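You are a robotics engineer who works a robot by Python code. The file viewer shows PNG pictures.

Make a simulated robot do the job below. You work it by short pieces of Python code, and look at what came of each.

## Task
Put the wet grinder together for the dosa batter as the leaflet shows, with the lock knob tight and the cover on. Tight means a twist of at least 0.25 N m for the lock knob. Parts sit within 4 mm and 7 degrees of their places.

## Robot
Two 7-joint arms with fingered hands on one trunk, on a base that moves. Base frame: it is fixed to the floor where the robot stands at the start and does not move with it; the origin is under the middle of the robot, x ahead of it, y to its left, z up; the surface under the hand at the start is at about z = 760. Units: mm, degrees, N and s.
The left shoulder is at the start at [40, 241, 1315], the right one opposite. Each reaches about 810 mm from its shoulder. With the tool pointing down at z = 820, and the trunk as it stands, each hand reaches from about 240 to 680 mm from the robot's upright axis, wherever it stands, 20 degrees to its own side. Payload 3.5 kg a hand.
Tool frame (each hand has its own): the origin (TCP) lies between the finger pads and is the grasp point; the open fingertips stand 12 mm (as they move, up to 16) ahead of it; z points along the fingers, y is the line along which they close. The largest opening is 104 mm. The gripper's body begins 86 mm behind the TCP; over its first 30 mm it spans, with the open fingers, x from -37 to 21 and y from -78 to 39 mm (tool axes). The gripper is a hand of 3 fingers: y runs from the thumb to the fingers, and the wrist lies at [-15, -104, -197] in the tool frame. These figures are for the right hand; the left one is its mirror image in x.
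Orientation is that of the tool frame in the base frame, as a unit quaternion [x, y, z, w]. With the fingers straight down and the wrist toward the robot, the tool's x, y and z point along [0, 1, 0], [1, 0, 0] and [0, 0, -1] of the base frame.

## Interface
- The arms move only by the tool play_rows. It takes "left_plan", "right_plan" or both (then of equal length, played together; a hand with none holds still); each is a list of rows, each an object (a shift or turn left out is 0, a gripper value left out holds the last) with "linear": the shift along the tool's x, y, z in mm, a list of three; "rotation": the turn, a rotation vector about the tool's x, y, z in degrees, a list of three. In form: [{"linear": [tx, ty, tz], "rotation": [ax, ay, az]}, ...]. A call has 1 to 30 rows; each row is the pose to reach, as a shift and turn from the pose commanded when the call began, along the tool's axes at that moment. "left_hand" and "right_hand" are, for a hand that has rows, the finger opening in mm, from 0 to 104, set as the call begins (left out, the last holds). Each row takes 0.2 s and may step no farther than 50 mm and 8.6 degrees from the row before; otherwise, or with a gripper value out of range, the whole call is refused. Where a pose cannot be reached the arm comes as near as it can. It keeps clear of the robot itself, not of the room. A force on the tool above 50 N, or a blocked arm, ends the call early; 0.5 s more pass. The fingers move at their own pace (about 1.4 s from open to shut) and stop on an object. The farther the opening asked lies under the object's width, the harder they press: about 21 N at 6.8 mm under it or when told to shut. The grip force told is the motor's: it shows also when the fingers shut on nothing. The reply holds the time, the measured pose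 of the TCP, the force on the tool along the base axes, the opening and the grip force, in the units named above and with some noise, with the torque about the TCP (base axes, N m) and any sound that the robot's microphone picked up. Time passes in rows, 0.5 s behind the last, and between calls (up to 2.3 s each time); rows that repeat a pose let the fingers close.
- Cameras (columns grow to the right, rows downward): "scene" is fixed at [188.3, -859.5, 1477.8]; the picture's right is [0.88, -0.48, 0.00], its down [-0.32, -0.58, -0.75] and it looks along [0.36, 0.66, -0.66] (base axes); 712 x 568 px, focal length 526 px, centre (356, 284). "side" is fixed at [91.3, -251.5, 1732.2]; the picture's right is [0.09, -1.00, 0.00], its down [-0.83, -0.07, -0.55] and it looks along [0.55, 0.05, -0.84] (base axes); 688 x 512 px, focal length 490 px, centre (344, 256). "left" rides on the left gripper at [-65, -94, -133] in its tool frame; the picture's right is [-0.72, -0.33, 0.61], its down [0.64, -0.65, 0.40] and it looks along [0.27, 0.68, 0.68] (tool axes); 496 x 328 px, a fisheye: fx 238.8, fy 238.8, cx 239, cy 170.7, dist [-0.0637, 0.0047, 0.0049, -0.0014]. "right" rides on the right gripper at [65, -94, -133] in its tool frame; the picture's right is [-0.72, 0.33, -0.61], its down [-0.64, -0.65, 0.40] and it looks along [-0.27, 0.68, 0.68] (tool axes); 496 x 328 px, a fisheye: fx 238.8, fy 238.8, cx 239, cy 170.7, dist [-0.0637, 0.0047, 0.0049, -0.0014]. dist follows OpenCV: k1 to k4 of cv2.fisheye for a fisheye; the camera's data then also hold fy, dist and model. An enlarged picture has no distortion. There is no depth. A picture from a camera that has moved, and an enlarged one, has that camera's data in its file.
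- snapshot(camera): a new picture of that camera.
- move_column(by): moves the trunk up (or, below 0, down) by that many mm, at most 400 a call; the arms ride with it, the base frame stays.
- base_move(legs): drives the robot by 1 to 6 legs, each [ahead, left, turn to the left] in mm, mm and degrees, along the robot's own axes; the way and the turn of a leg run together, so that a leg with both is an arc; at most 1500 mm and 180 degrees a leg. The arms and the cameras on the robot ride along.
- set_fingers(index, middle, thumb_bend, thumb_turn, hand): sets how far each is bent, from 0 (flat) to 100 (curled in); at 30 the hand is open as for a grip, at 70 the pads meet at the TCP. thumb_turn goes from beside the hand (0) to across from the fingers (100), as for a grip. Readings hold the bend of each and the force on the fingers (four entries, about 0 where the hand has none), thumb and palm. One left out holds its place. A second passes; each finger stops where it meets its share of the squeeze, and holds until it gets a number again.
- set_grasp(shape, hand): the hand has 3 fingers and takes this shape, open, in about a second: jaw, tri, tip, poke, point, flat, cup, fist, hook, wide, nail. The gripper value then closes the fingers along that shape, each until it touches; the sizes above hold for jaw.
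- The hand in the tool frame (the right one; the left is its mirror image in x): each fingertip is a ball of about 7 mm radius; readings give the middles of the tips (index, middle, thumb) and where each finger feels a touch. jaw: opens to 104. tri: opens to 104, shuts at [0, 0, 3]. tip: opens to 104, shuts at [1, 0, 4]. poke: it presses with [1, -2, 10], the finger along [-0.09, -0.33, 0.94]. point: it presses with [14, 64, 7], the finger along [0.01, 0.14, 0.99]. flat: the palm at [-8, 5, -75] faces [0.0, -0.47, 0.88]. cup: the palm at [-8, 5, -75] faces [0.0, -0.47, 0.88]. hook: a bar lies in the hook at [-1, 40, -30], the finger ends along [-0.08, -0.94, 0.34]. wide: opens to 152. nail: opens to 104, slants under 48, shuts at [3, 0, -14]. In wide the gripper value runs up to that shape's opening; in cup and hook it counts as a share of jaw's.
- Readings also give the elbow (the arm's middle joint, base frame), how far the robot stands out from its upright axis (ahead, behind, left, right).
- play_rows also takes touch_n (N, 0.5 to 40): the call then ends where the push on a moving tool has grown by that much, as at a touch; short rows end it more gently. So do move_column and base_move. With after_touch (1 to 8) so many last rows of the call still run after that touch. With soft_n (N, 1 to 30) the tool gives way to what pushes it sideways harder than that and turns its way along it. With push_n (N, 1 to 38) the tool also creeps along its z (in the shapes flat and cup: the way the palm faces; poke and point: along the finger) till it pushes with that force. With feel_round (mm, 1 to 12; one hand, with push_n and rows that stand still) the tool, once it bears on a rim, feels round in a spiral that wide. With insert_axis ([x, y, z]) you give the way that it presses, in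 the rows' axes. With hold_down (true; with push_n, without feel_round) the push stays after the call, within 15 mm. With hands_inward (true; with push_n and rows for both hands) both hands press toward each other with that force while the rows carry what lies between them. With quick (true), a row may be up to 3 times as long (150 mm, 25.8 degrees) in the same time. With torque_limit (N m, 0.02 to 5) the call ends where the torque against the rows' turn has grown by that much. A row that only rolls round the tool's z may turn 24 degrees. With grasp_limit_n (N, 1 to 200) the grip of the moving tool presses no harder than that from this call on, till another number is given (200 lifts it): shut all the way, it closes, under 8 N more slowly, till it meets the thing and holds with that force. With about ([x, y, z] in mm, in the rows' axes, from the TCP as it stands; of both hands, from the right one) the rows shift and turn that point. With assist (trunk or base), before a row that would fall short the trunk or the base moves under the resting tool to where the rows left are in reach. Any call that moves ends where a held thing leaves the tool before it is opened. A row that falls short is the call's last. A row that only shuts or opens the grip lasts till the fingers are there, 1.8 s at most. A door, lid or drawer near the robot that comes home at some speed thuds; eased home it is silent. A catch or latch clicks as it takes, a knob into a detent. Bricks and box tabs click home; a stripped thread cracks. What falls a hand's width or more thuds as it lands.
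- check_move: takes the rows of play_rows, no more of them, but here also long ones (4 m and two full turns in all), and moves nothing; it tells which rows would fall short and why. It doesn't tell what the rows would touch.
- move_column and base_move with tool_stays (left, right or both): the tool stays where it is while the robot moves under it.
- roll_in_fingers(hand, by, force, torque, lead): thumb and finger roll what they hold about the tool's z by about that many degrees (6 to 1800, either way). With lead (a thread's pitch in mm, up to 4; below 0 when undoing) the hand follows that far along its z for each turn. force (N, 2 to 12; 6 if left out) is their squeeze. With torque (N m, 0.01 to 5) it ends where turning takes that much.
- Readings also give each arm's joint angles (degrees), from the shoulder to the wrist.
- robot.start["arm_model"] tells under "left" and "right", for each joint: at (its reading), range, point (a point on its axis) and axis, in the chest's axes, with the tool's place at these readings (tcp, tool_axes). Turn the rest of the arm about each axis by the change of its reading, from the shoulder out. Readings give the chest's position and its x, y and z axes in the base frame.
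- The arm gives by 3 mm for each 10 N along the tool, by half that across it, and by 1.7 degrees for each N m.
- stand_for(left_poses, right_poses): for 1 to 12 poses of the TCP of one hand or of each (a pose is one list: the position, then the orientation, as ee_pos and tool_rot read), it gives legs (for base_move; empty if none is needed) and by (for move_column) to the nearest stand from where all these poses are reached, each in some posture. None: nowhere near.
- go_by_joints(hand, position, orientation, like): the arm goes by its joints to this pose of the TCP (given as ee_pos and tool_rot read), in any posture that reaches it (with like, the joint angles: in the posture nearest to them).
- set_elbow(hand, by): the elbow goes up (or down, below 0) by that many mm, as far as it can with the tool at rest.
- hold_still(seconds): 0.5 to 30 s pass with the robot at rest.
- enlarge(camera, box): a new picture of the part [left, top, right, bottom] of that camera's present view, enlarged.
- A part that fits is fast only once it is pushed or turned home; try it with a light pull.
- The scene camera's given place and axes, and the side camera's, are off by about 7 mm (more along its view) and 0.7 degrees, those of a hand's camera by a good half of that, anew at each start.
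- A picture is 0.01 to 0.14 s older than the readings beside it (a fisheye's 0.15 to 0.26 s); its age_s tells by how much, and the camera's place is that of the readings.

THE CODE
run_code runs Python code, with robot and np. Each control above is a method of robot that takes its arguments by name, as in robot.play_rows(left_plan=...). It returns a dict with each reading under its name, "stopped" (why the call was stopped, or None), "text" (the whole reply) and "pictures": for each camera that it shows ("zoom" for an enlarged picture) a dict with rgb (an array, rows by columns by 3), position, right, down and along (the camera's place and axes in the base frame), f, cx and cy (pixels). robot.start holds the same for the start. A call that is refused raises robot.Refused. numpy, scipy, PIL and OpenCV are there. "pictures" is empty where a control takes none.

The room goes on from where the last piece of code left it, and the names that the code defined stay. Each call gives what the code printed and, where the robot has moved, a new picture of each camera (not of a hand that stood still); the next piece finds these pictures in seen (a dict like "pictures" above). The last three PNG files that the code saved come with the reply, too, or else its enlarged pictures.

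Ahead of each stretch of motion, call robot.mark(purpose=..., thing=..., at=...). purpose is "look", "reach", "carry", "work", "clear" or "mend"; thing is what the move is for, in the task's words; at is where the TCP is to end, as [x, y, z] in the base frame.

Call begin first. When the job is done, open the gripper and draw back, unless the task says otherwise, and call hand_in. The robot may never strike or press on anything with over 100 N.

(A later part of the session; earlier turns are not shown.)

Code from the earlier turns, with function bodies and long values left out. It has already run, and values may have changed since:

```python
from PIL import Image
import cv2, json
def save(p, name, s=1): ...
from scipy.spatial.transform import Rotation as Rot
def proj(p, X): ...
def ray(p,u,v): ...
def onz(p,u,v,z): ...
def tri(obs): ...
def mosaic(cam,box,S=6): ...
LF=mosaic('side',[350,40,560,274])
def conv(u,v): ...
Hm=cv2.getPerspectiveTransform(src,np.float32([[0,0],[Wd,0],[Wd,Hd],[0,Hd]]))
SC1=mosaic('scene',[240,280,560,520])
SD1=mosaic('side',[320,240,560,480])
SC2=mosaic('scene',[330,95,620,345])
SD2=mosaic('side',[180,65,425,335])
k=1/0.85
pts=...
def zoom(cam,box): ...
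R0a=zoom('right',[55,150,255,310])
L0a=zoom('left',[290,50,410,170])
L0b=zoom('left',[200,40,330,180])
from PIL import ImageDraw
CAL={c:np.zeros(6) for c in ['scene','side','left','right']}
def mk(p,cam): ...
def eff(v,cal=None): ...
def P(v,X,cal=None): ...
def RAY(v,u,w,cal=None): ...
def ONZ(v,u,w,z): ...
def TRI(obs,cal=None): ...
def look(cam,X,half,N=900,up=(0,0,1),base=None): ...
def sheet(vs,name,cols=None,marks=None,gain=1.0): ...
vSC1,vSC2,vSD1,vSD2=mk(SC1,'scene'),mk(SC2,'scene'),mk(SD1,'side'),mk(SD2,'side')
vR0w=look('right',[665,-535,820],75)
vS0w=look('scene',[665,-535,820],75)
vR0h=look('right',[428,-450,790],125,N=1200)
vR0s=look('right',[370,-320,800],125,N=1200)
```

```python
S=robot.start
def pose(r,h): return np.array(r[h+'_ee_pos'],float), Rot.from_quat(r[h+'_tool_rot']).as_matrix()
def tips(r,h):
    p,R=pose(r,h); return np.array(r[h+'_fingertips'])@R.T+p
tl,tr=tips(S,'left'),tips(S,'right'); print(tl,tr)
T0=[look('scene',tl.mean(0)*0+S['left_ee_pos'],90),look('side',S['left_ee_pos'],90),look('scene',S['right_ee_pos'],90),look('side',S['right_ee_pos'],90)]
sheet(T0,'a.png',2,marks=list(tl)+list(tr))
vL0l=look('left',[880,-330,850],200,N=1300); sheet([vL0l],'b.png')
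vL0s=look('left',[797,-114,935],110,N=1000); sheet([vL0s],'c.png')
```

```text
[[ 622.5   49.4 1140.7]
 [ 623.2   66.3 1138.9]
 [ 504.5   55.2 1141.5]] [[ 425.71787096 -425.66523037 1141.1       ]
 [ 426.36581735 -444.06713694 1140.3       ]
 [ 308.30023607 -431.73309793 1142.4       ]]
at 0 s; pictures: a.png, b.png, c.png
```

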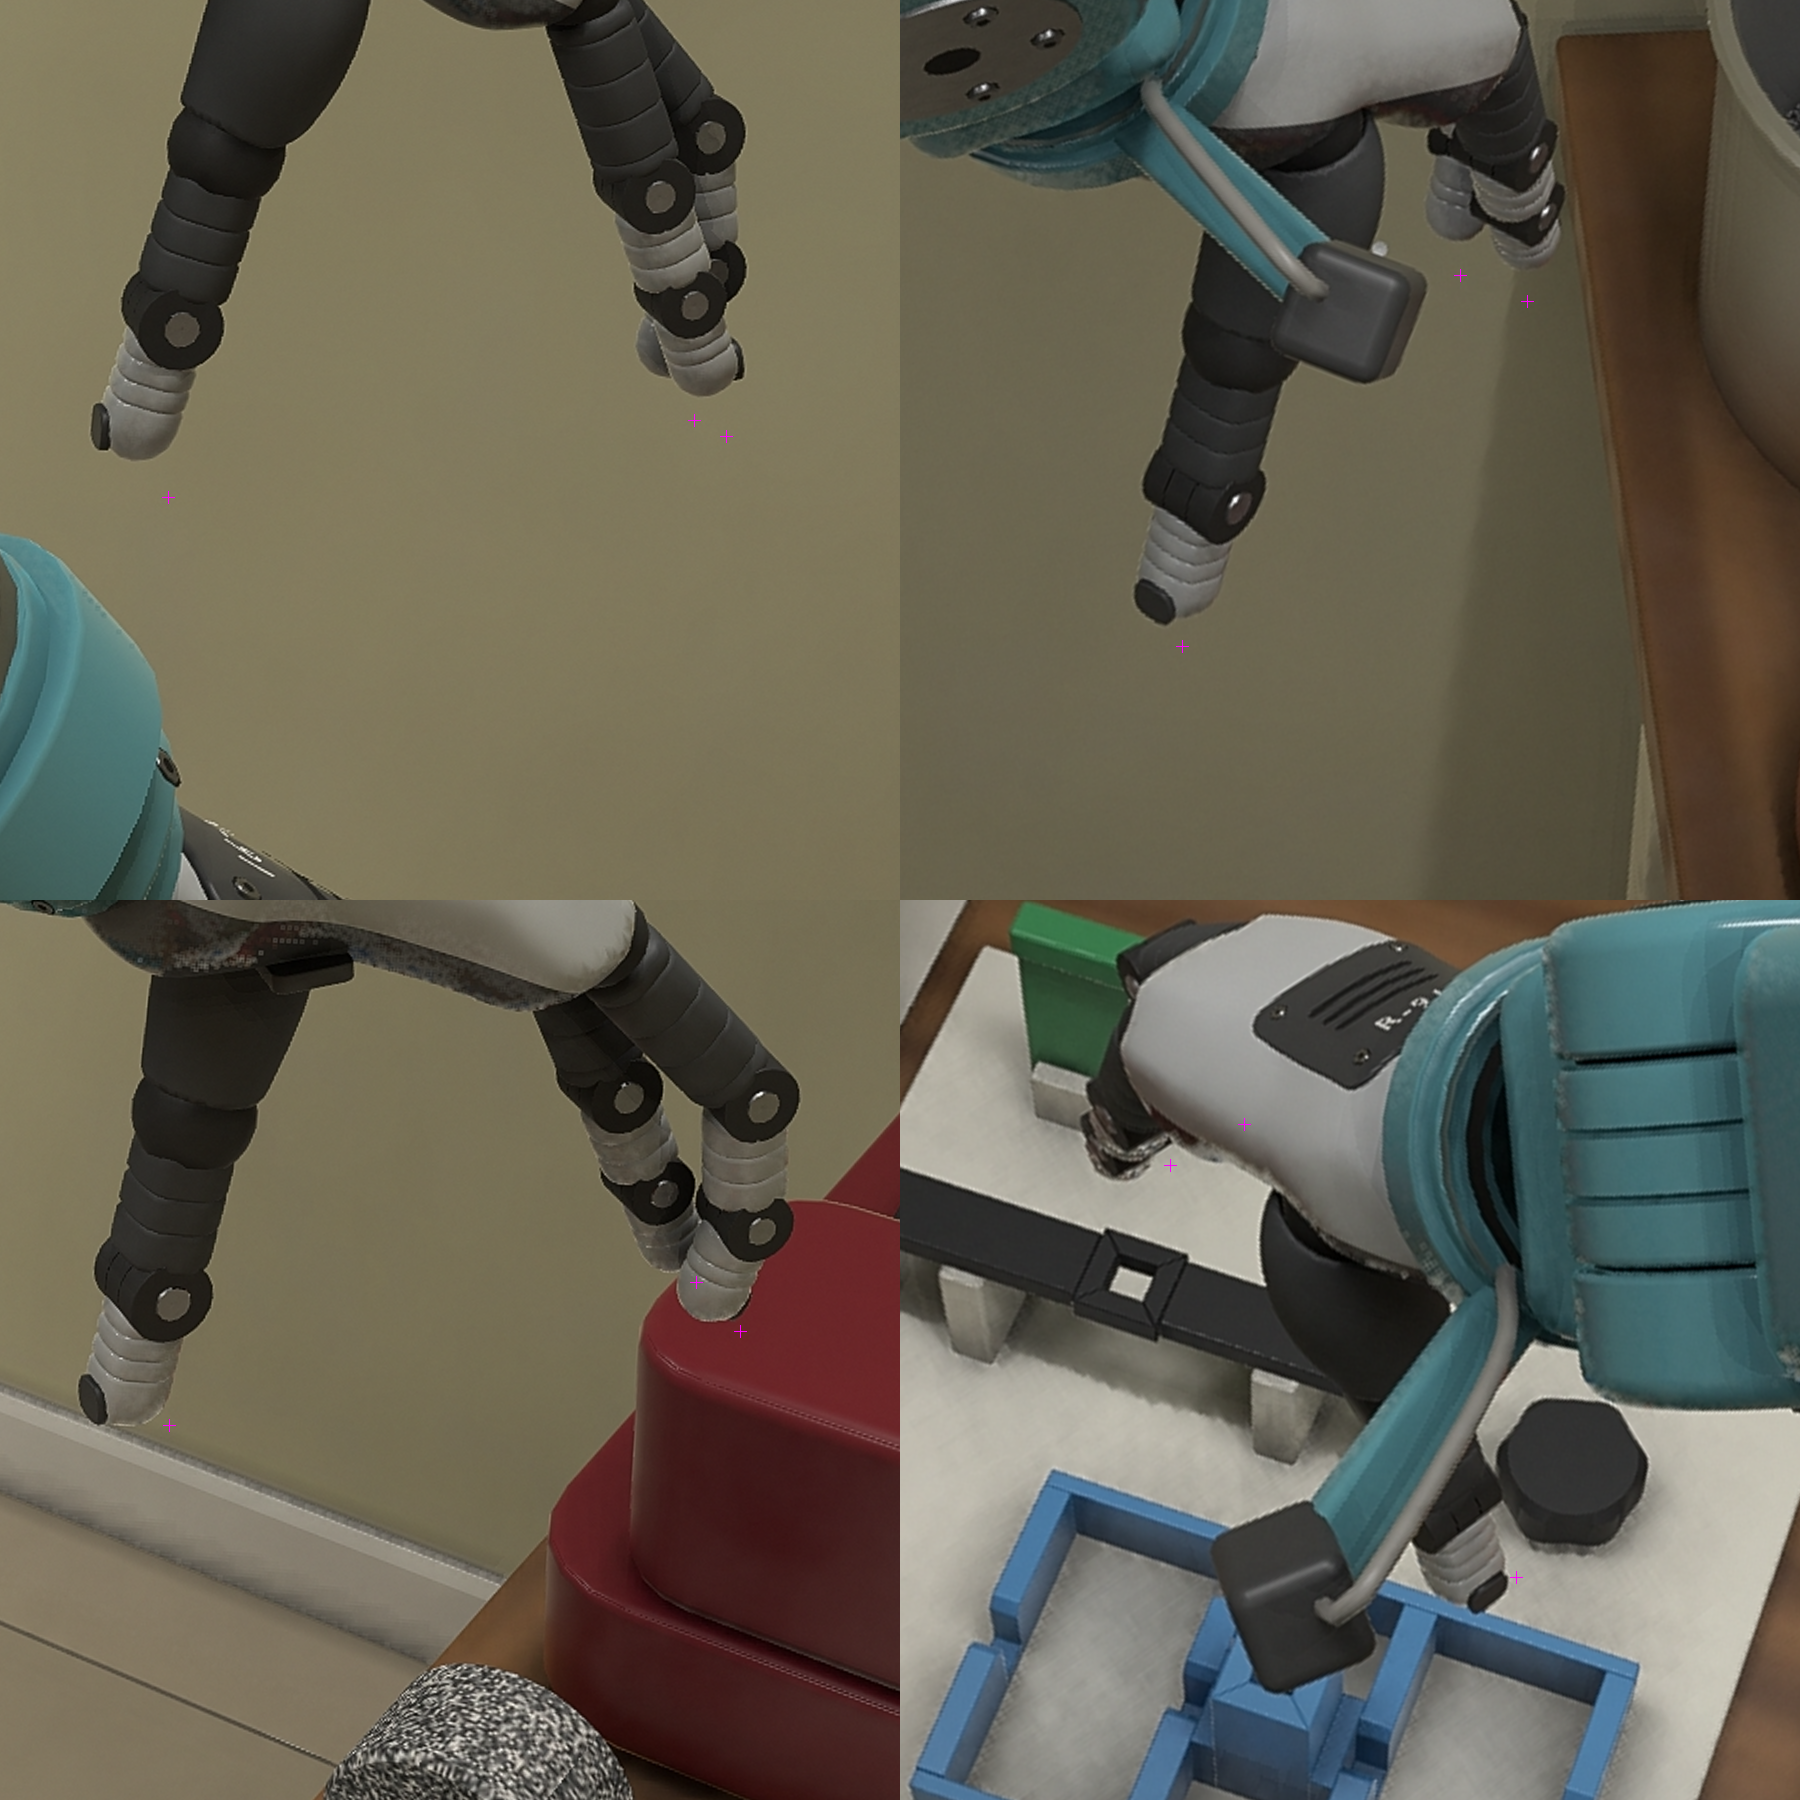

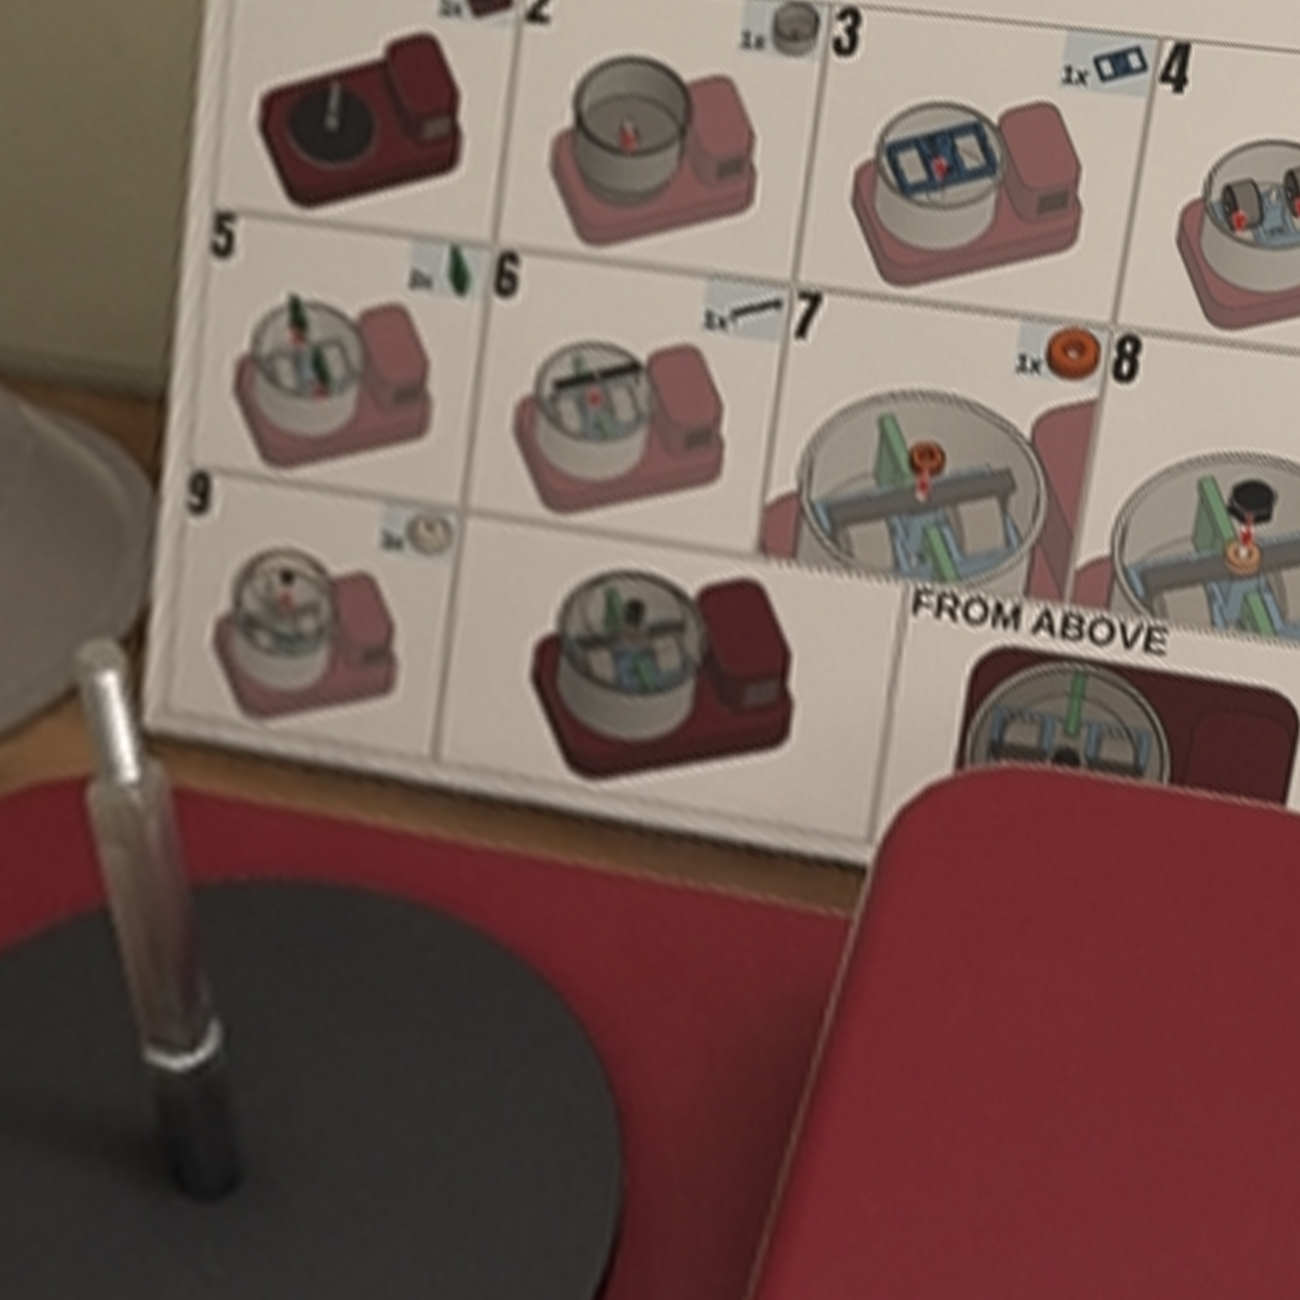

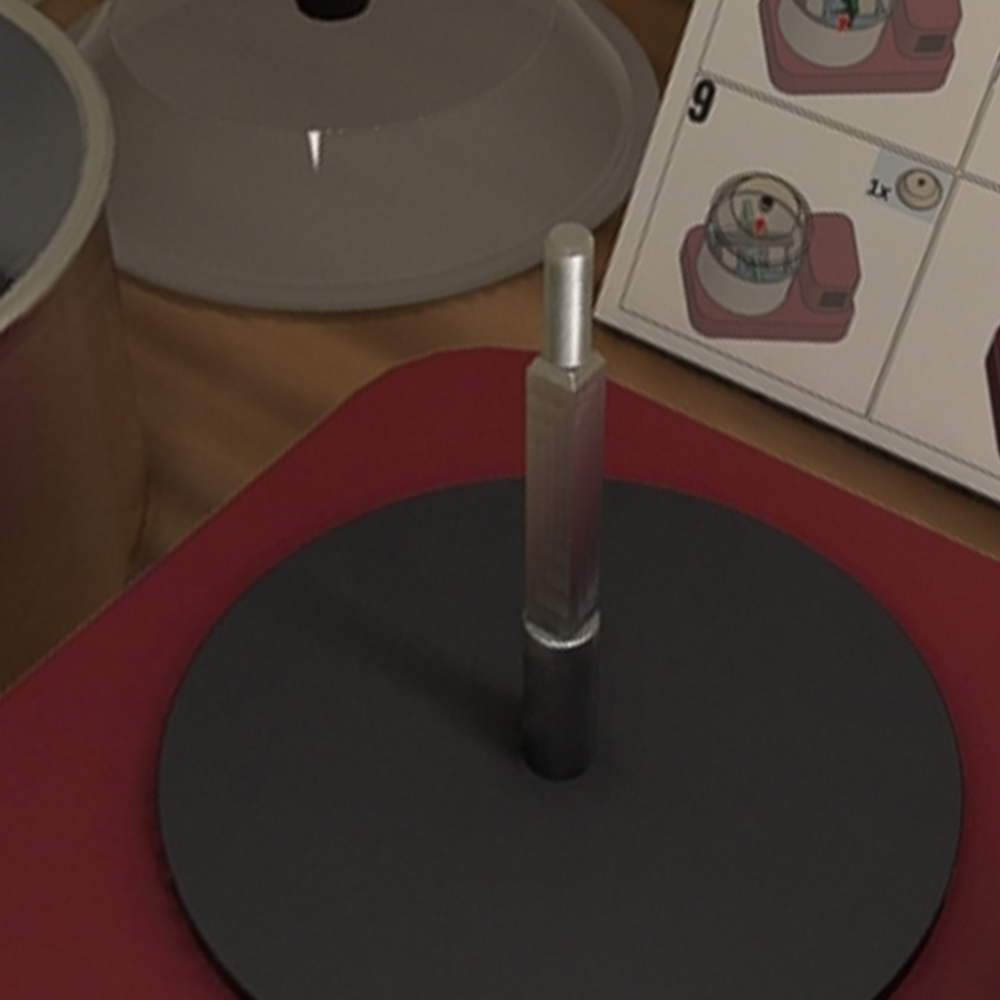

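```python
from scipy.optimize import least_squares
vLF=mk(LF,'side'); Hi=np.linalg.inv(Hm)
def lf(u,w):
    q=Hi@[u,w,1]; return (vLF,q[0]/q[2]+.5,q[1]/q[2]+.5)
vL0b=mk(L0b,'left')
OBS={
'hA':[(vSC1,581*k,412*k),(vSD1,535,690),(vR0h,119,652)],
'hB':[(vSC1,906*k,526*k),(vSD1,794,529),(vR0h,362,207)],
'hD':[(vSC1,293*k,903*k),(vSD1,897,1199),(vR0h,1003,1048)],
'hC':[(vSC1,666*k,1062*k),(vSD1,1175,1003)],
'hub':[(vSC1,619*k,619*k),(vR0h,668,528)],
'matB':[(vSC1,1584*k,538*k),(vSD1,1001,101),(vR0w,316,384)],
'matA':[(vSD1,16,659),(vR0s,240,14)],
'washer':[(vSC1,140*k,727*k),(vSD1,623,1230),(vR0s,744,1087)],
'knob':[(vSC1,938*k,1022*k),(vSD1,1226,797)],
'barhole':[(vSC1,1087*k,532*k),(vSD1,949,424)],
'ax1':[(vSC1,373*k,277*k),(vSD1,314,764),(vR0s,551,291)],
'ax2':[(vSC1,185*k,543*k),(vSD1,530,1089),(vR0s,666,864)],
'sock1':[(vSC1,490*k,654*k),(vSD1,744,906),(vR0h,578,783)],
'sock2':[(vSC1,750*k,750*k),(vR0h,743,433)],
'barA':[(vSC1,1141*k,298*k),(vSD1,744,230)],
'barB':[(vSC1,1212*k,320*k),(vSD1,799,198)],
'barC':[(vSC1,1024*k,812*k),(vR0h,942,57)],
'barD':[(vSC1,940*k,782*k),(vR0h,899,146)],
'shaft':[(vSC2,696,281),(vSD2,766,530),(vL0s,569,238)],
'shaftrd':[(vSC2,659,588),(vSD2,782,750),(vL0s,562,624)],
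'shaft0':[(vSC2,645,707),(vSD2,787,830),(vL0s,558,754)],
'cknob':[(vSC2,1540,492),(vSD2,986,170),(vL0b,581/2,206/2)],
'boss':[(vSD2,427,432),(vL0b,401/2,686/2)],
'l1':[lf(411,551),(vL0l,491,245)],
'l2':[lf(797,553),(vL0l,794,288)],
'l3':[lf(1185,555),(vL0l,1112,328)],
'l4':[lf(411,962),(vL0l,463,512),(vL0s,960,173)],
'l5':[lf(993,967),(vL0l,903,584)],
'l6':[lf(411,1369),(vL0l,437,762),(vL0s,868,415)],
'l7':[lf(28,1366),(vL0l,171,716),(vL0s,621,306)],
'l8':[lf(1144,596),(vL0l,1073,351),(vSC2,1579,1052)],
}
KN=[(T0[0],141,424,tl[2]),(T0[0],702,361,tl[0]),(T0[0],668,343,tl[1]),
(T0[1],280,580,tl[2]),(T0[1],627,237,tl[0]),(T0[1],556,209,tl[1]),
(T0[2],127,488,tr[2]),(T0[2],713,387,tr[1]),(T0[2],670,339,tr[0]),(T0[3],570,672,tr[2])]
SAMEZ=[['hA','hB','hC','hD'],['matA','matB'],['ax1','ax2'],['barA','barB','barC','barD'],['sock1','sock2']]
SAMEXY=[['shaft','shaftrd','shaft0']]
KNOWN={}
cams=['scene','side','left','right']
def lat(v,u,w,X,cal):
    o,R=eff(v,cal); d=(X-o)@R
    return np.array([d[0]-d[2]*(u-v['cx'])/v['f'], d[1]-d[2]*(w-v['cy'])/v['f']])
def BA(verbose=True):
    global PT
    names=list(OBS); X0=np.array([TRI(OBS[n])[0] for n in names])
    x0=np.concatenate([np.concatenate([CAL[c]*[1000,1000,1000,1,1,1] for c in cams]),X0.ravel()])
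    def un(x): return {c:x[6*i:6*i+6]*[.001,.001,.001,1,1,1] for i,c in enumerate(cams)},dict(zip(names,x[24:].reshape(-1,3)))
    def res(x):
        cal,X=un(x); r=[]; cache={}
        def L(v,u,w,Xp):
            if id(v) not in cache: cache[id(v)]=eff(v,cal)
            o,R=cache[id(v)]; d=(Xp-o)@R
            return np.array([d[0]-d[2]*(u-v['cx'])/v['f'], d[1]-d[2]*(w-v['cy'])/v['f']])
        for n in names:
            for v,u,w in OBS[n]: r+=list(L(v,u,w,X[n])/(0.45 if v['cam'] in('scene','side') else 0.7))
        for v,u,w,Xk in KN: r+=list(L(v,u,w,Xk)/1.0)
        for g in SAMEZ:
            z=np.array([X[n][2] for n in g]); r+=list((z-z.mean())/0.2)
        for g in SAMEXY:
            z=np.array([X[n][:2] for n in g]); r+=list(((z-z.mean(0))/0.2).ravel())
        for n,(val,sg) in KNOWN.items(): r+=list((X[n]-val)/sg)
        for c in cams:
            s=1 if c in('scene','side') else .55
            r+=list(cal[c][:3]/np.radians(.5*s))+list(cal[c][3:]/(np.array([4,4,8])*s))
        return np.array(r)
    o=least_squares(res,x0,loss='soft_l1',f_scale=1.5)
    cal,PT=un(o.x); CAL.update(cal)
    if verbose:
        print('cost',o.cost)
        for c in cams: print(c,np.degrees(CAL[c][:3]).round(2),CAL[c][3:].round(1))
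        for n in names: print(n,PT[n].round(1),[round(float(np.linalg.norm(lat(v,u,w,PT[n],CAL))),1) for v,u,w in OBS[n]])
        print([lat(v,u,w,Xk,CAL).round(1).tolist() for v,u,w,Xk in KN])
BA()
```

```text
cost 37.2390639205925
scene [-0.49 -0.23  0.08] [ 8.2  1.5 13.1]
side [-0.82  0.33 -0.38] [ 1.9 -0.9 -1.6]
left [ 0.12 -0.46 -0.08] [-0.   6.5  2.7]
right [-0.05  0.04  0.09] [-1.2 -0.   7.1]
hA [ 464.2 -358.3  797.5] [0.3, 0.2, 0.1]
hB [ 531.3 -446.6  797.4] [0.2, 0.0, 0.5]
hD [ 311.6 -472.9  797.4] [0.4, 1.0, 0.9]
hC [ 379.1 -562.3  797.5] [0.1, 0.1]
hub [ 421.7 -459.9  838.4] [0.0, 0.1]
matB [ 734.8 -537.9  768. ] [0.2, 0.3, 0.3]
matA [ 470.3 -182.2  768. ] [0.1, 0.2]
washer [ 297.6 -390.6  783.1] [0.2, 0.3, 0.4]
knob [ 449.1 -586.3  795.3] [0.4, 0.4]
barhole [ 560.6 -493.8  829.5] [0.2, 0.2]
ax1 [ 425.3 -285.8  814. ] [0.3, 0.3, 0.1]
ax2 [ 328.9 -357.6  814. ] [0.0, 0.2, 0.5]
sock1 [ 396.6 -426.9  798. ] [0.4, 0.6, 0.3]
sock2 [ 446.8 -492.4  798. ] [0.1, 0.3]
barA [ 631.4 -425.9  829.2] [0.8, 0.8]
barB [ 645.8 -445.1  829.3] [0.2, 0.1]
barC [ 489.9 -561.4  829.2] [0.2, 0.4]
barD [ 475.5 -542.8  829.2] [0.1, 0.3]
shaft [ 794.2 -120.6 1004. ] [0.2, 0.3, 0.1]
shaftrd [ 794.1 -120.6  890.4] [0.2, 0.3, 0.4]
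shaft0 [ 794.2 -120.6  842.2] [0.3, 0.4, 0.3]
cknob [1189.7 -161.   836.7] [0.4, 0.1, 1.4]
boss [1020.2   68.7  815.3] [0.3, 1.0]
l1 [1006.3 -353.9  922.6] [0.1, 0.3]
l2 [ 925.2 -414.2  922.4] [0.3, 0.7]
l3 [ 844.6 -474.6  922.4] [0.0, 0.0]
l4 [ 978.6 -318.5  847.5] [0.0, 0.6, 0.5]
l5 [ 860.9 -409.7  843.3] [0.2, 0.6]
l6 [ 951.3 -283.5  773.8] [0.1, 0.7, 1.4]
l7 [1030.7 -224.   774.1] [0.2, 2.1, 1.1]
l8 [ 850.6 -464.8  914.6] [0.1, 0.3, 0.2]
[[-0.9, -0.3], [-0.0, -0.1], [0.4, 0.4], [-0.3, 0.1], [-0.6, -0.1], [0.3, 0.2], [0.1, -0.1], [0.0, 0.9], [-0.1, 0.5], [-1.3, -0.9]]
at 0 s; pictures: none, as the robot has not moved
```

```python
TH=np.radians(-53.3); U=np.array([np.cos(TH),np.sin(TH),0]); V=np.array([-np.sin(TH),np.cos(TH),0]); Z=np.array([0,0,1.])
def uv(X): X=np.asarray(X); return np.array([X@U,X@V,X[...,2]]).T.round(1)
def W(u,v,z): return u*U+v*V+z*Z
def circ(c,r,n=72,a=None,b=None):
    a=U if a is None else a; b=V if b is None else b
    t=np.linspace(0,2*np.pi,n+1); return np.asarray(c)+r*(np.outer(np.cos(t),a)+np.outer(np.sin(t),b))
def fitcirc(obs,c0,r0,fixz=None):
    def res(x):
        z=x[2] if fixz is None else fixz
        return [np.linalg.norm(ONZ(v,u,w,z)[:2]-x[:2])-x[3] for v,u,w in obs]
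    o=least_squares(res,list(c0)+[r0]); 
    if fixz is not None: o.x[2]=fixz
    return o.x,o.fun.round(1)
inner=[(vSC2,565,190),(vSC2,1158,235),(vSC2,830,83),(vSC2,900,341),(vSD2,101,300),(vSD2,681,255),(vSD2,420,84),(vSD2,360,474)]
outer=[(vSC2,542,200),(vSC2,1178,240),(vSC2,820,72),(vSC2,900,359),(vSD2,83,300),(vSD2,700,255),(vSD2,420,76),(vSD2,360,492)]
print(fitcirc(inner,[1020,68,900],115)); print(fitcirc(outer,[1020,68,900],120))
print('turntable',fitcirc([(vSD2,529,850),(vSD2,1047,830),(vSD2,790,636),(vSD2,770,1043),(vSC2,933,735),(vSC2,590,557),(vSC2,400,622)],[794,-120,842],90))
print('cover',fitcirc([(vSD2,717,295),(vSD2,1000,481),(vSD2,800,425),(vSC2,1168,610),(vSC2,1260,740),(vSD2,1200,200)],[1190,-161,765],120))
for n in PT: print(n,uv(PT[n]))
for n,(v,u,w,z) in dict(tabFL=(vSD2,0,430,762),tabBL=(vSD2,1080,12,762),tabF=(vSD2,700,1590,762),tabF2=(vSD1,395,1440,762),back=(vSD1,1440,175,762)).items(): print(n,uv(ONZ(v,u,w,z)))
s0=mk(S['pictures']['side'],'side'); c0=mk(S['pictures']['scene'],'scene')
print('leaf top L',uv(TRI([(s0,416.5,50.5),(c0,665,139)])[0]),'top R',uv(TRI([(s0,543.5,163),(c0,662,273)])[0]))
print('robot',uv([0,0,0]))
```

```text
(array([1029.09282713,   72.17576351,  897.16726496,  118.57370405]), array([ 0.4,  0.1, -0.7, -0.6,  0.8,  0.9, -0.2, -0.6]))
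(array([1026.63910962,   70.99639852,  897.64305873,  127.62619466]), array([-0.5, -0.3,  2.9,  3.2, -0.6, -1. , -1.9, -1.9]))
turntable (array([ 793.98894785, -120.81341019,  842.78352165,   99.56125446]), array([-0. ,  0. ,  0.1,  0. , -0.1, -0. , -0. ]))
cover (array([1192.12040365, -159.66736888,  763.63796739,  126.22933266]), array([ 0.8,  0.2, -2.1,  0.5,  0.9, -0.3]))
hA [564.7 158.1 797.5]
hB [675.6 159.1 797.4]
hD [565.4 -32.7 797.4]
hC [677.4 -32.1 797.5]
hub [620.8  63.2 838.4]
matB [870.4 267.7 768. ]
matA [427.2 268.2 768. ]
washer [491.    5.2 783.1]
knob [738.5   9.6 795.3]
barhole [731.  154.4 829.5]
ax1 [483.3 170.1 814. ]
ax2 [483.3  50.  814. ]
sock1 [579.3  62.9 798. ]
sock2 [661.9  64.  798. ]
barA [718.8 251.7 829.2]
barB [742.8 251.8 829.3]
barC [742.9  57.3 829.2]
barD [719.4  56.8 829.2]
shaft [ 571.4  564.7 1004. ]
shaftrd [571.3 564.6 890.4]
shaft0 [571.3 564.7 842.2]
cknob [840.1 857.7 836.7]
boss [554.6 859.  815.3]
l1 [885.1 595.3 922.6]
l2 [885.  494.3 922.4]
l3 [885.3 393.6 922.4]
l4 [840.2 594.3 847.5]
l5 [842.9 445.4 843.3]
l6 [795.9 593.3 773.8]
l7 [795.5 692.5 774.1]
l8 [881.  404.2 914.6]
tabFL [ 403.6 1015.3  762. ]
tabBL [ 995.  1015.8  762. ]
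tabF [403.1 338.  762. ]
tabF2 [400.7  -6.2 762. ]
back [998.  155.7 762. ]
leaf top L [ 945.   706.9 1021.5] top R [ 948.1  287.5 1022.8]
robot [0. 0. 0.]
at 0 s; pictures: none, as the robot has not moved
```

```python
AM=S['arm_model']
def fk(h,q):
    m=AM[h]; R=np.eye(3); t=np.zeros(3); pts=[]; axs=[]
    for i in range(7):
        a=np.array(m['axis'][i]); a/=np.linalg.norm(a); p=np.array(m['point'][i])
        pts.append(R@p+t); axs.append(R@a)
        Ri=Rot.from_rotvec(a*np.radians(q[i]-m['at'][i])).as_matrix()
        t=R@(p-Ri@p)+t; R=R@Ri
    return R@np.array(m['tcp'])+t, R@np.array(m['tool_axes']).T, np.array(pts), np.array(axs)
for h in ['left','right']:
    p,R,pts_,ax=fk(h,AM[h]['at'])
    print(h,np.linalg.norm(pts_[3]-pts_[1]),np.linalg.norm(pts_[5]-pts_[3]),(pts_[5]-p)@R,ax[6]@R)
    p,R,pts_,ax=fk(h,[0]*7); print(p.round(),R.round(2),pts_.round(),ax.round(2))
def Rdown(yaw_t):
    """fingers down, tool y at yaw (deg) in the table frame"""
    a=np.radians(yaw_t); y=np.cos(a)*U+np.sin(a)*V; z=-Z; return np.stack([np.cross(y,z),y,z],1)
def PQ(p,R): return [float(x) for x in p]+[float(x) for x in Rot.from_matrix(R).as_quat()]
D0=W(557,866,0); SH=W(571.3,564.7,0)
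def rimposes(c,alpha,z,r=121):
    a=np.radians(alpha); d=np.cos(a)*U+np.sin(a)*V
    return (c+r*d+z*Z,Rdown(alpha+180)),(c-r*d+z*Z,Rdown(alpha))
for al in [160,170,180]:
    l1,r1=rimposes(D0,al,875); l2,r2=rimposes(D0,al,1130); l3,r3=rimposes(SH,al-30,1130); l4,r4=rimposes(SH,al-30,955)
    print(al,robot.stand_for(left_poses=[PQ(*x) for x in (l1,l2,l3,l4)],right_poses=[PQ(*x) for x in (r1,r2,r3,r4)])['text'])
```

```text
left 302.9783160557864 279.87545444357926 [  15.16107 -104.38692 -197.15823] [ 1.02099281e-05 -6.01825400e-01 -7.98596624e-01]
[ -15.  225. -800.] [[ 0.   0.8 -0.6]
 [ 1.  -0.  -0. ]
 [ 0.  -0.6 -0.8]] [[  20.  174.    0.]
 [  20.  240.    0.]
 [  20.  241.  -90.]
 [  49.  240. -302.]
 [  20.  241. -391.]
 [  20.  241. -580.]
 [  20.  240. -635.]] [[ 0. -1.  0.]
 [ 1.  0. -0.]
 [ 0.  0.  1.]
 [ 0. -1.  0.]
 [ 0.  0.  1.]
 [-0. -1.  0.]
 [ 0. -0.  1.]]
right 302.94860950332816 279.8217468318 [ -15.1424  -104.53653 -197.27729] [3.48701280e-05 6.01859809e-01 7.98574081e-01]
[ -15. -225. -800.] [[ 0.   0.8 -0.6]
 [ 1.  -0.   0. ]
 [-0.  -0.6 -0.8]] [[  20. -174.    0.]
 [  20. -240.    0.]
 [  20. -240.  -90.]
 [  49. -240. -302.]
 [  20. -240. -391.]
 [  20. -241. -580.]
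 [  20. -240. -635.]] [[ 0. -1.  0.]
 [-1.  0.  0.]
 [-0.  0. -1.]
 [-0. -1. -0.]
 [-0.  0. -1.]
 [-0. -1. -0.]
 [-0. -0. -1.]]
160 legs: [[600.0, 225.0, 0.0]]
by: -200.0
170 legs: [[525.0, 75.0, 0.0], [0.0, 0.0, 15.0]]
by: -200.0
180 legs: None
by: None
at 0 s; pictures: scene, side
```

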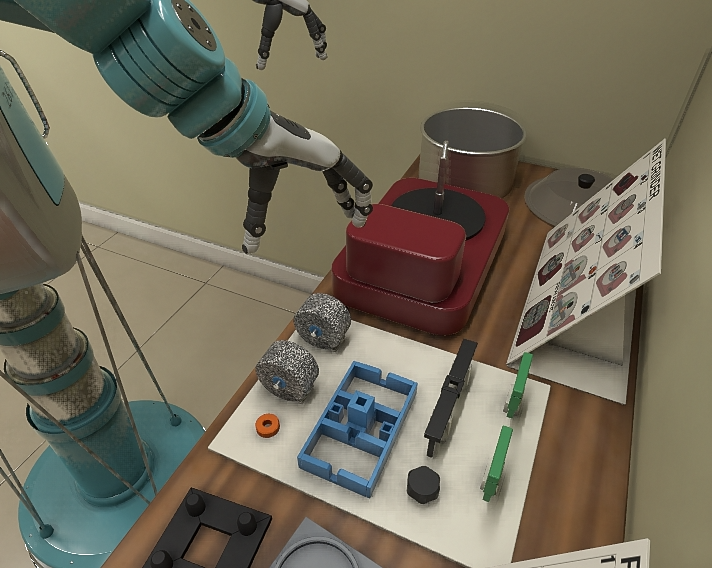

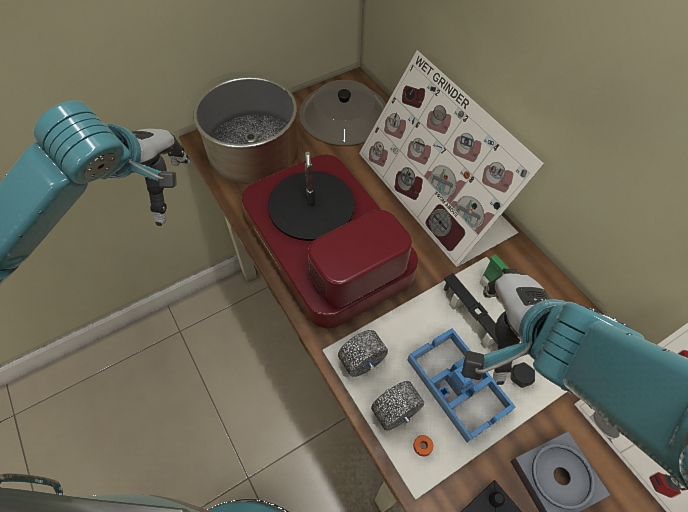

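```python
LIM={h:np.array(AM[h]['range']) for h in AM}
WR={'left':np.array([15.16,-104.39,-197.16]),'right':np.array([-15.14,-104.54,-197.28])}
Z0={}
for h in AM:
    p,R,pt,ax=fk(h,[0]*7); Z0[h]=(p,R,pt,np.round(ax))
def chest(u,v,phi,z=1316,pitch=3.24):
    R=Rot.from_euler('ZY',[phi-53.3,pitch],degrees=True).as_matrix()
    return W(u,v,z)+20*np.array([*R[:2,0]/np.linalg.norm(R[:2,0]),0]),R
def ik_all(h,p,R,ch,sw=np.arange(-180,180,5)):
    """all postures: rows of swivel, 7 joints, elbow xyz"""
    cp,cR=ch; p=cR.T@(p-cp); R=cR.T@R; p0,R0,pt,ax=Z0[h]
    s=pt[1]; w=p+R@WR[h]; e0=pt[3]-s; f0=pt[5]-pt[3]
    d=np.linalg.norm(w-s); qs=np.radians(np.linspace(12,144,400))
    ws=e0+Rot.from_rotvec(np.outer(qs,ax[3])).apply(f0); ds=np.linalg.norm(ws,axis=1)
    if d>ds[0] or d<ds[-1]: return np.zeros((0,11))
    q4=np.interp(-d,-ds,qs); R4=Rot.from_rotvec(ax[3]*q4); w0=e0+R4.apply(f0)
    def fr(a,b):
        a=a/np.linalg.norm(a); b=b-a*(a@b); b/=np.linalg.norm(b); return np.stack([a,b,np.cross(a,b)],1)
    Rb=Rot.from_matrix(fr(w-s,np.array([0,0,-1.]))@fr(w0,e0).T)
    sg=1 if h=='left' else -1
    Rs=Rot.from_rotvec(np.outer(np.radians(sw)*sg,(w-s)/d))*Rb
    E=Rs.as_euler('YXZ',degrees=True); A=np.stack([E[:,0]*ax[0][1],E[:,1]*ax[1][0],E[:,2]*ax[2][2]],1)
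    A2=np.stack([A[:,0]+180,180-A[:,1],A[:,2]+180],1)
    Rw=(Rs*R4).inv()*Rot.from_matrix(R@R0.T)
    E=Rw.as_euler('ZYZ',degrees=True); B=np.stack([E[:,0]*ax[4][2],E[:,1]*ax[5][1],E[:,2]*ax[6][2]],1)
    B2=np.stack([B[:,0]+180,-B[:,1],B[:,2]+180],1)
    el=(Rs.apply(e0)+s)@cR.T+cp; out=[]
    for a in (A,A2):
        for b in (B,B2):
            q=np.concatenate([a,np.full((len(sw),1),np.degrees(q4)),b],1); q=(q+180)%360-180
            ok=((q>=LIM[h][:,0])&(q<=LIM[h][:,1])).all(1)
            out.append(np.concatenate([np.array(sw)[ok,None],q[ok],el[ok]],1))
    return np.concatenate(out)
def marg(h,q): return np.minimum(q-LIM[h][:,0],LIM[h][:,1]-q).min(-1)
def curchest(r): return np.array(r['chest position']),np.array(r['chest axes']).T
np.set_printoptions(suppress=True,linewidth=170,precision=1)
for h in AM:
    o=ik_all(h,*pose(S,h),curchest(S)); i=np.argmin(np.linalg.norm(o[:,1:8]-AM[h]['at'],axis=1)); print(h,o[i],AM[h]['at'])
def best(h,p,R,ch,vmax=930):
    o=ik_all(h,p,R,ch)
    if len(o)==0: return -1,None
    ec=(o[:,8:]-ch[0])@ch[1]; sg=1 if h=='left' else -1
    ok=(o[:,8:]@V<vmax)&((ec[:,1]*sg>220)|(ec[:,0]>220))
    if not ok.any(): return -1,None
    o=o[ok]; m=marg(h,o[:,1:8]); i=m.argmax(); return m[i],o[i]
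out=[]
for al in [150,160,170]:
  for ru in [130,170]:
    for rv in [550,620,690]:
      for phi in [30,45,60]:
        for cz in [1216,1316]:
          for da in [0,-30,-60]:
            ch=chest(ru,rv,phi,cz); ms=[]
            for c,a,z in [(D0,al,875),(D0,al,1130),(SH,al+da,1130),(SH,al+da,955)]:
                l,r=rimposes(c,a,z); ms+=[best('left',*l,ch)[0],best('right',*r,ch)[0]]
                if min(ms)<0: break
            if min(ms)>0: out.append((min(ms),al,ru,rv,phi,cz,da,np.round(ms).tolist()))
out.sort(reverse=True)
for o in out[:25]: print(o)
```

```text
left [  40.    64.     6.1  -42.2   89.3   20.6 -102.8   43.2  314.2  253.2 1186.1] [64.98, 6.72, -43.71, 88.97, 21.98, -102.33, 44.46]
right [ 150.     0.5  144.1  -33.3  128.5   88.6   -1.6   44.2   75.2 -430.5 1548.4] [-0.5, 145.12, -33.48, 128.37, 64.08, -0.06, 69.13]
(np.float64(11.783749125444558), 170, 170, 550, 60, 1216, -30, [35.0, 36.0, 26.0, 18.0, 12.0, 22.0, 12.0, 29.0])
(np.float64(11.054988646100469), 150, 170, 550, 60, 1216, 0, [30.0, 51.0, 18.0, 33.0, 12.0, 24.0, 11.0, 34.0])
(np.float64(10.43479301874703), 150, 170, 550, 60, 1316, 0, [28.0, 55.0, 18.0, 41.0, 10.0, 31.0, 13.0, 42.0])
(np.float64(10.217904206737984), 160, 170, 550, 60, 1216, -30, [33.0, 44.0, 23.0, 27.0, 10.0, 21.0, 10.0, 24.0])
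(np.float64(10.106195529852442), 160, 170, 550, 60, 1316, -30, [33.0, 41.0, 21.0, 34.0, 10.0, 23.0, 10.0, 32.0])
(np.float64(8.24868574879605), 160, 170, 550, 60, 1216, 0, [33.0, 44.0, 23.0, 27.0, 10.0, 22.0, 8.0, 38.0])
(np.float64(7.192591896692278), 160, 170, 550, 60, 1316, 0, [33.0, 41.0, 21.0, 34.0, 7.0, 33.0, 12.0, 46.0])
(np.float64(5.909829528076159), 150, 170, 550, 60, 1216, -30, [30.0, 51.0, 18.0, 33.0, 6.0, 19.0, 6.0, 19.0])
(np.float64(5.71568542391924), 150, 130, 550, 60, 1216, 0, [24.0, 47.0, 23.0, 29.0, 6.0, 23.0, 6.0, 39.0])
(np.float64(5.325061410059163), 150, 130, 550, 60, 1316, 0, [17.0, 43.0, 18.0, 37.0, 5.0, 33.0, 7.0, 50.0])
(np.float64(5.042671821322699), 150, 170, 550, 60, 1316, -30, [28.0, 55.0, 18.0, 41.0, 6.0, 17.0, 5.0, 27.0])
(np.float64(3.7886342916170292), 170, 170, 550, 60, 1216, 0, [35.0, 36.0, 26.0, 18.0, 6.0, 22.0, 4.0, 40.0])
(np.float64(3.588229663887006), 160, 130, 550, 60, 1216, 0, [27.0, 38.0, 25.0, 20.0, 5.0, 21.0, 4.0, 39.0])
(np.float64(2.8621035831969834), 160, 130, 550, 60, 1216, -30, [27.0, 38.0, 25.0, 20.0, 3.0, 23.0, 3.0, 33.0])
(np.float64(2.396856095378155), 170, 170, 620, 60, 1216, -30, [25.0, 41.0, 6.0, 21.0, 4.0, 19.0, 2.0, 33.0])
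(np.float64(2.213219595328752), 170, 170, 620, 45, 1216, -30, [27.0, 31.0, 2.0, 14.0, 15.0, 26.0, 12.0, 37.0])
(np.float64(2.213219595328752), 170, 170, 620, 45, 1216, -60, [27.0, 31.0, 2.0, 14.0, 10.0, 23.0, 9.0, 20.0])
(np.float64(0.854756042619357), 170, 170, 620, 60, 1316, -30, [30.0, 43.0, 7.0, 29.0, 1.0, 30.0, 5.0, 35.0])
(np.float64(0.7584061198617462), 170, 170, 620, 45, 1216, 0, [27.0, 31.0, 2.0, 14.0, 3.0, 18.0, 1.0, 29.0])
(np.float64(0.7196472906355353), 150, 130, 620, 45, 1316, 0, [26.0, 31.0, 1.0, 35.0, 7.0, 32.0, 11.0, 40.0])
(np.float64(0.7196472906355353), 150, 130, 620, 45, 1316, -30, [26.0, 31.0, 1.0, 35.0, 6.0, 34.0, 8.0, 44.0])
(np.float64(0.534222935808117), 160, 170, 620, 60, 1316, -30, [26.0, 50.0, 6.0, 34.0, 1.0, 28.0, 3.0, 32.0])
at 0 s; pictures: none, as the robot has not moved
```

```python
def rim2(c,alpha,z,r=121):
    a=np.radians(alpha); d=np.cos(a)*U+np.sin(a)*V
    return (c+r*d+z*Z,Rdown(alpha)),(c-r*d+z*Z,Rdown(alpha))
out=[]
for al in [35,40]:
  for ru in [130,170]:
    for rv in [520,580,640]:
      for phi in [0,15,30,45]:
        for cz in [1250,1316]:
          for da in [0,20,40]:
            ch=chest(ru,rv,phi,cz); ms=[]; sws=[]
            for c,a,z in [(D0,al,875),(D0,al,1135),(SH,al+da,1135),(SH,al+da,955)]:
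                l,r=rim2(c,a,z); bl,br=best('left',*l,ch),best('right',*r,ch); ms+=[bl[0],br[0]]
                if min(ms)<0: break
                sws+=[bl[1][0],br[1][0]]
            if min(ms)>0: out.append((round(min(ms)),al,ru,rv,phi,cz,da,np.round(ms).tolist(),np.round(sws).tolist()))
out.sort(reverse=True)
for o in out[:20]: print(o)
vw=look('side',W(402,1015,762),120); vw2=look('side',W(995,1015,762),120); vw3=look('left',W(420,990,400),420)
sheet([vw,vw2,vw3],'a.png',gain=1.4,marks=[np.array([W(402,1015,762),W(995,1015,762)]),np.array([W(-200,1030,0),W(900,1030,0)]),np.array([W(-200,1030,80),W(900,1030,80)])])
```

```text
(12, 40, 130, 520, 15, 1316, 40, [50.0, 12.0, 16.0, 14.0, 18.0, 19.0, 18.0, 28.0], [65.0, 60.0, -10.0, 95.0, 130.0, 45.0, 105.0, 35.0])
(11, 40, 130, 520, 15, 1250, 40, [42.0, 14.0, 11.0, 14.0, 17.0, 21.0, 18.0, 22.0], [50.0, 65.0, -15.0, 105.0, 135.0, 55.0, 115.0, 40.0])
(10, 40, 170, 520, 15, 1316, 40, [48.0, 11.0, 12.0, 11.0, 20.0, 10.0, 20.0, 20.0], [50.0, 55.0, -15.0, 95.0, 135.0, 40.0, 115.0, 25.0])
(10, 40, 130, 580, 0, 1316, 40, [40.0, 10.0, 11.0, 10.0, 21.0, 33.0, 23.0, 42.0], [25.0, 55.0, -25.0, 95.0, 135.0, 65.0, 120.0, 55.0])
(10, 40, 130, 580, 0, 1316, 20, [40.0, 10.0, 11.0, 10.0, 25.0, 15.0, 26.0, 25.0], [25.0, 55.0, -25.0, 95.0, 130.0, 45.0, 115.0, 20.0])
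(10, 35, 130, 580, 15, 1316, 40, [36.0, 21.0, 13.0, 21.0, 11.0, 14.0, 10.0, 24.0], [35.0, 60.0, -5.0, 95.0, 120.0, 40.0, 80.0, 30.0])
(10, 35, 130, 520, 15, 1250, 40, [45.0, 10.0, 12.0, 10.0, 18.0, 17.0, 19.0, 18.0], [50.0, 65.0, -15.0, 110.0, 135.0, 50.0, 115.0, 30.0])
(9, 40, 130, 580, 15, 1316, 40, [36.0, 24.0, 12.0, 24.0, 10.0, 18.0, 9.0, 28.0], [35.0, 60.0, -5.0, 95.0, 120.0, 45.0, 90.0, 40.0])
(9, 35, 130, 520, 15, 1316, 40, [49.0, 9.0, 17.0, 10.0, 18.0, 15.0, 18.0, 24.0], [65.0, 60.0, -10.0, 95.0, 125.0, 40.0, 105.0, 25.0])
(8, 40, 170, 580, 15, 1316, 40, [38.0, 23.0, 8.0, 20.0, 13.0, 9.0, 12.0, 19.0], [30.0, 55.0, -10.0, 95.0, 125.0, 40.0, 100.0, 30.0])
(8, 40, 130, 640, 0, 1316, 40, [33.0, 22.0, 8.0, 21.0, 16.0, 35.0, 16.0, 43.0], [15.0, 55.0, -20.0, 95.0, 135.0, 65.0, 110.0, 60.0])
(8, 40, 130, 640, 0, 1316, 20, [33.0, 22.0, 8.0, 21.0, 18.0, 16.0, 18.0, 25.0], [15.0, 55.0, -20.0, 95.0, 125.0, 45.0, 100.0, 25.0])
(8, 35, 130, 640, 0, 1316, 40, [33.0, 20.0, 8.0, 17.0, 16.0, 29.0, 16.0, 38.0], [15.0, 55.0, -20.0, 95.0, 135.0, 60.0, 110.0, 55.0])
(8, 35, 130, 640, 0, 1316, 20, [33.0, 20.0, 8.0, 17.0, 19.0, 11.0, 18.0, 21.0], [15.0, 55.0, -20.0, 95.0, 125.0, 40.0, 95.0, 20.0])
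(8, 35, 130, 580, 15, 1250, 40, [36.0, 22.0, 8.0, 21.0, 10.0, 16.0, 11.0, 17.0], [30.0, 65.0, -10.0, 110.0, 125.0, 50.0, 100.0, 35.0])
(7, 40, 170, 580, 0, 1316, 40, [38.0, 11.0, 7.0, 8.0, 21.0, 23.0, 22.0, 32.0], [20.0, 55.0, -30.0, 100.0, 135.0, 50.0, 120.0, 45.0])
(7, 40, 170, 520, 15, 1250, 40, [36.0, 12.0, 7.0, 11.0, 20.0, 13.0, 21.0, 13.0], [40.0, 60.0, -25.0, 110.0, 140.0, 45.0, 120.0, 30.0])
(7, 40, 130, 580, 15, 1250, 40, [35.0, 25.0, 7.0, 25.0, 9.0, 21.0, 10.0, 22.0], [30.0, 65.0, -15.0, 105.0, 130.0, 55.0, 105.0, 40.0])
(7, 40, 130, 580, 0, 1250, 40, [30.0, 11.0, 7.0, 10.0, 18.0, 36.0, 22.0, 36.0], [5.0, 60.0, -30.0, 110.0, 145.0, 70.0, 125.0, 55.0])
(7, 40, 130, 580, 0, 1250, 20, [30.0, 11.0, 7.0, 10.0, 23.0, 18.0, 25.0, 19.0], [5.0, 60.0, -30.0, 110.0, 135.0, 50.0, 120.0, 30.0])
at 0 s; pictures: none, as the robot has not moved
```

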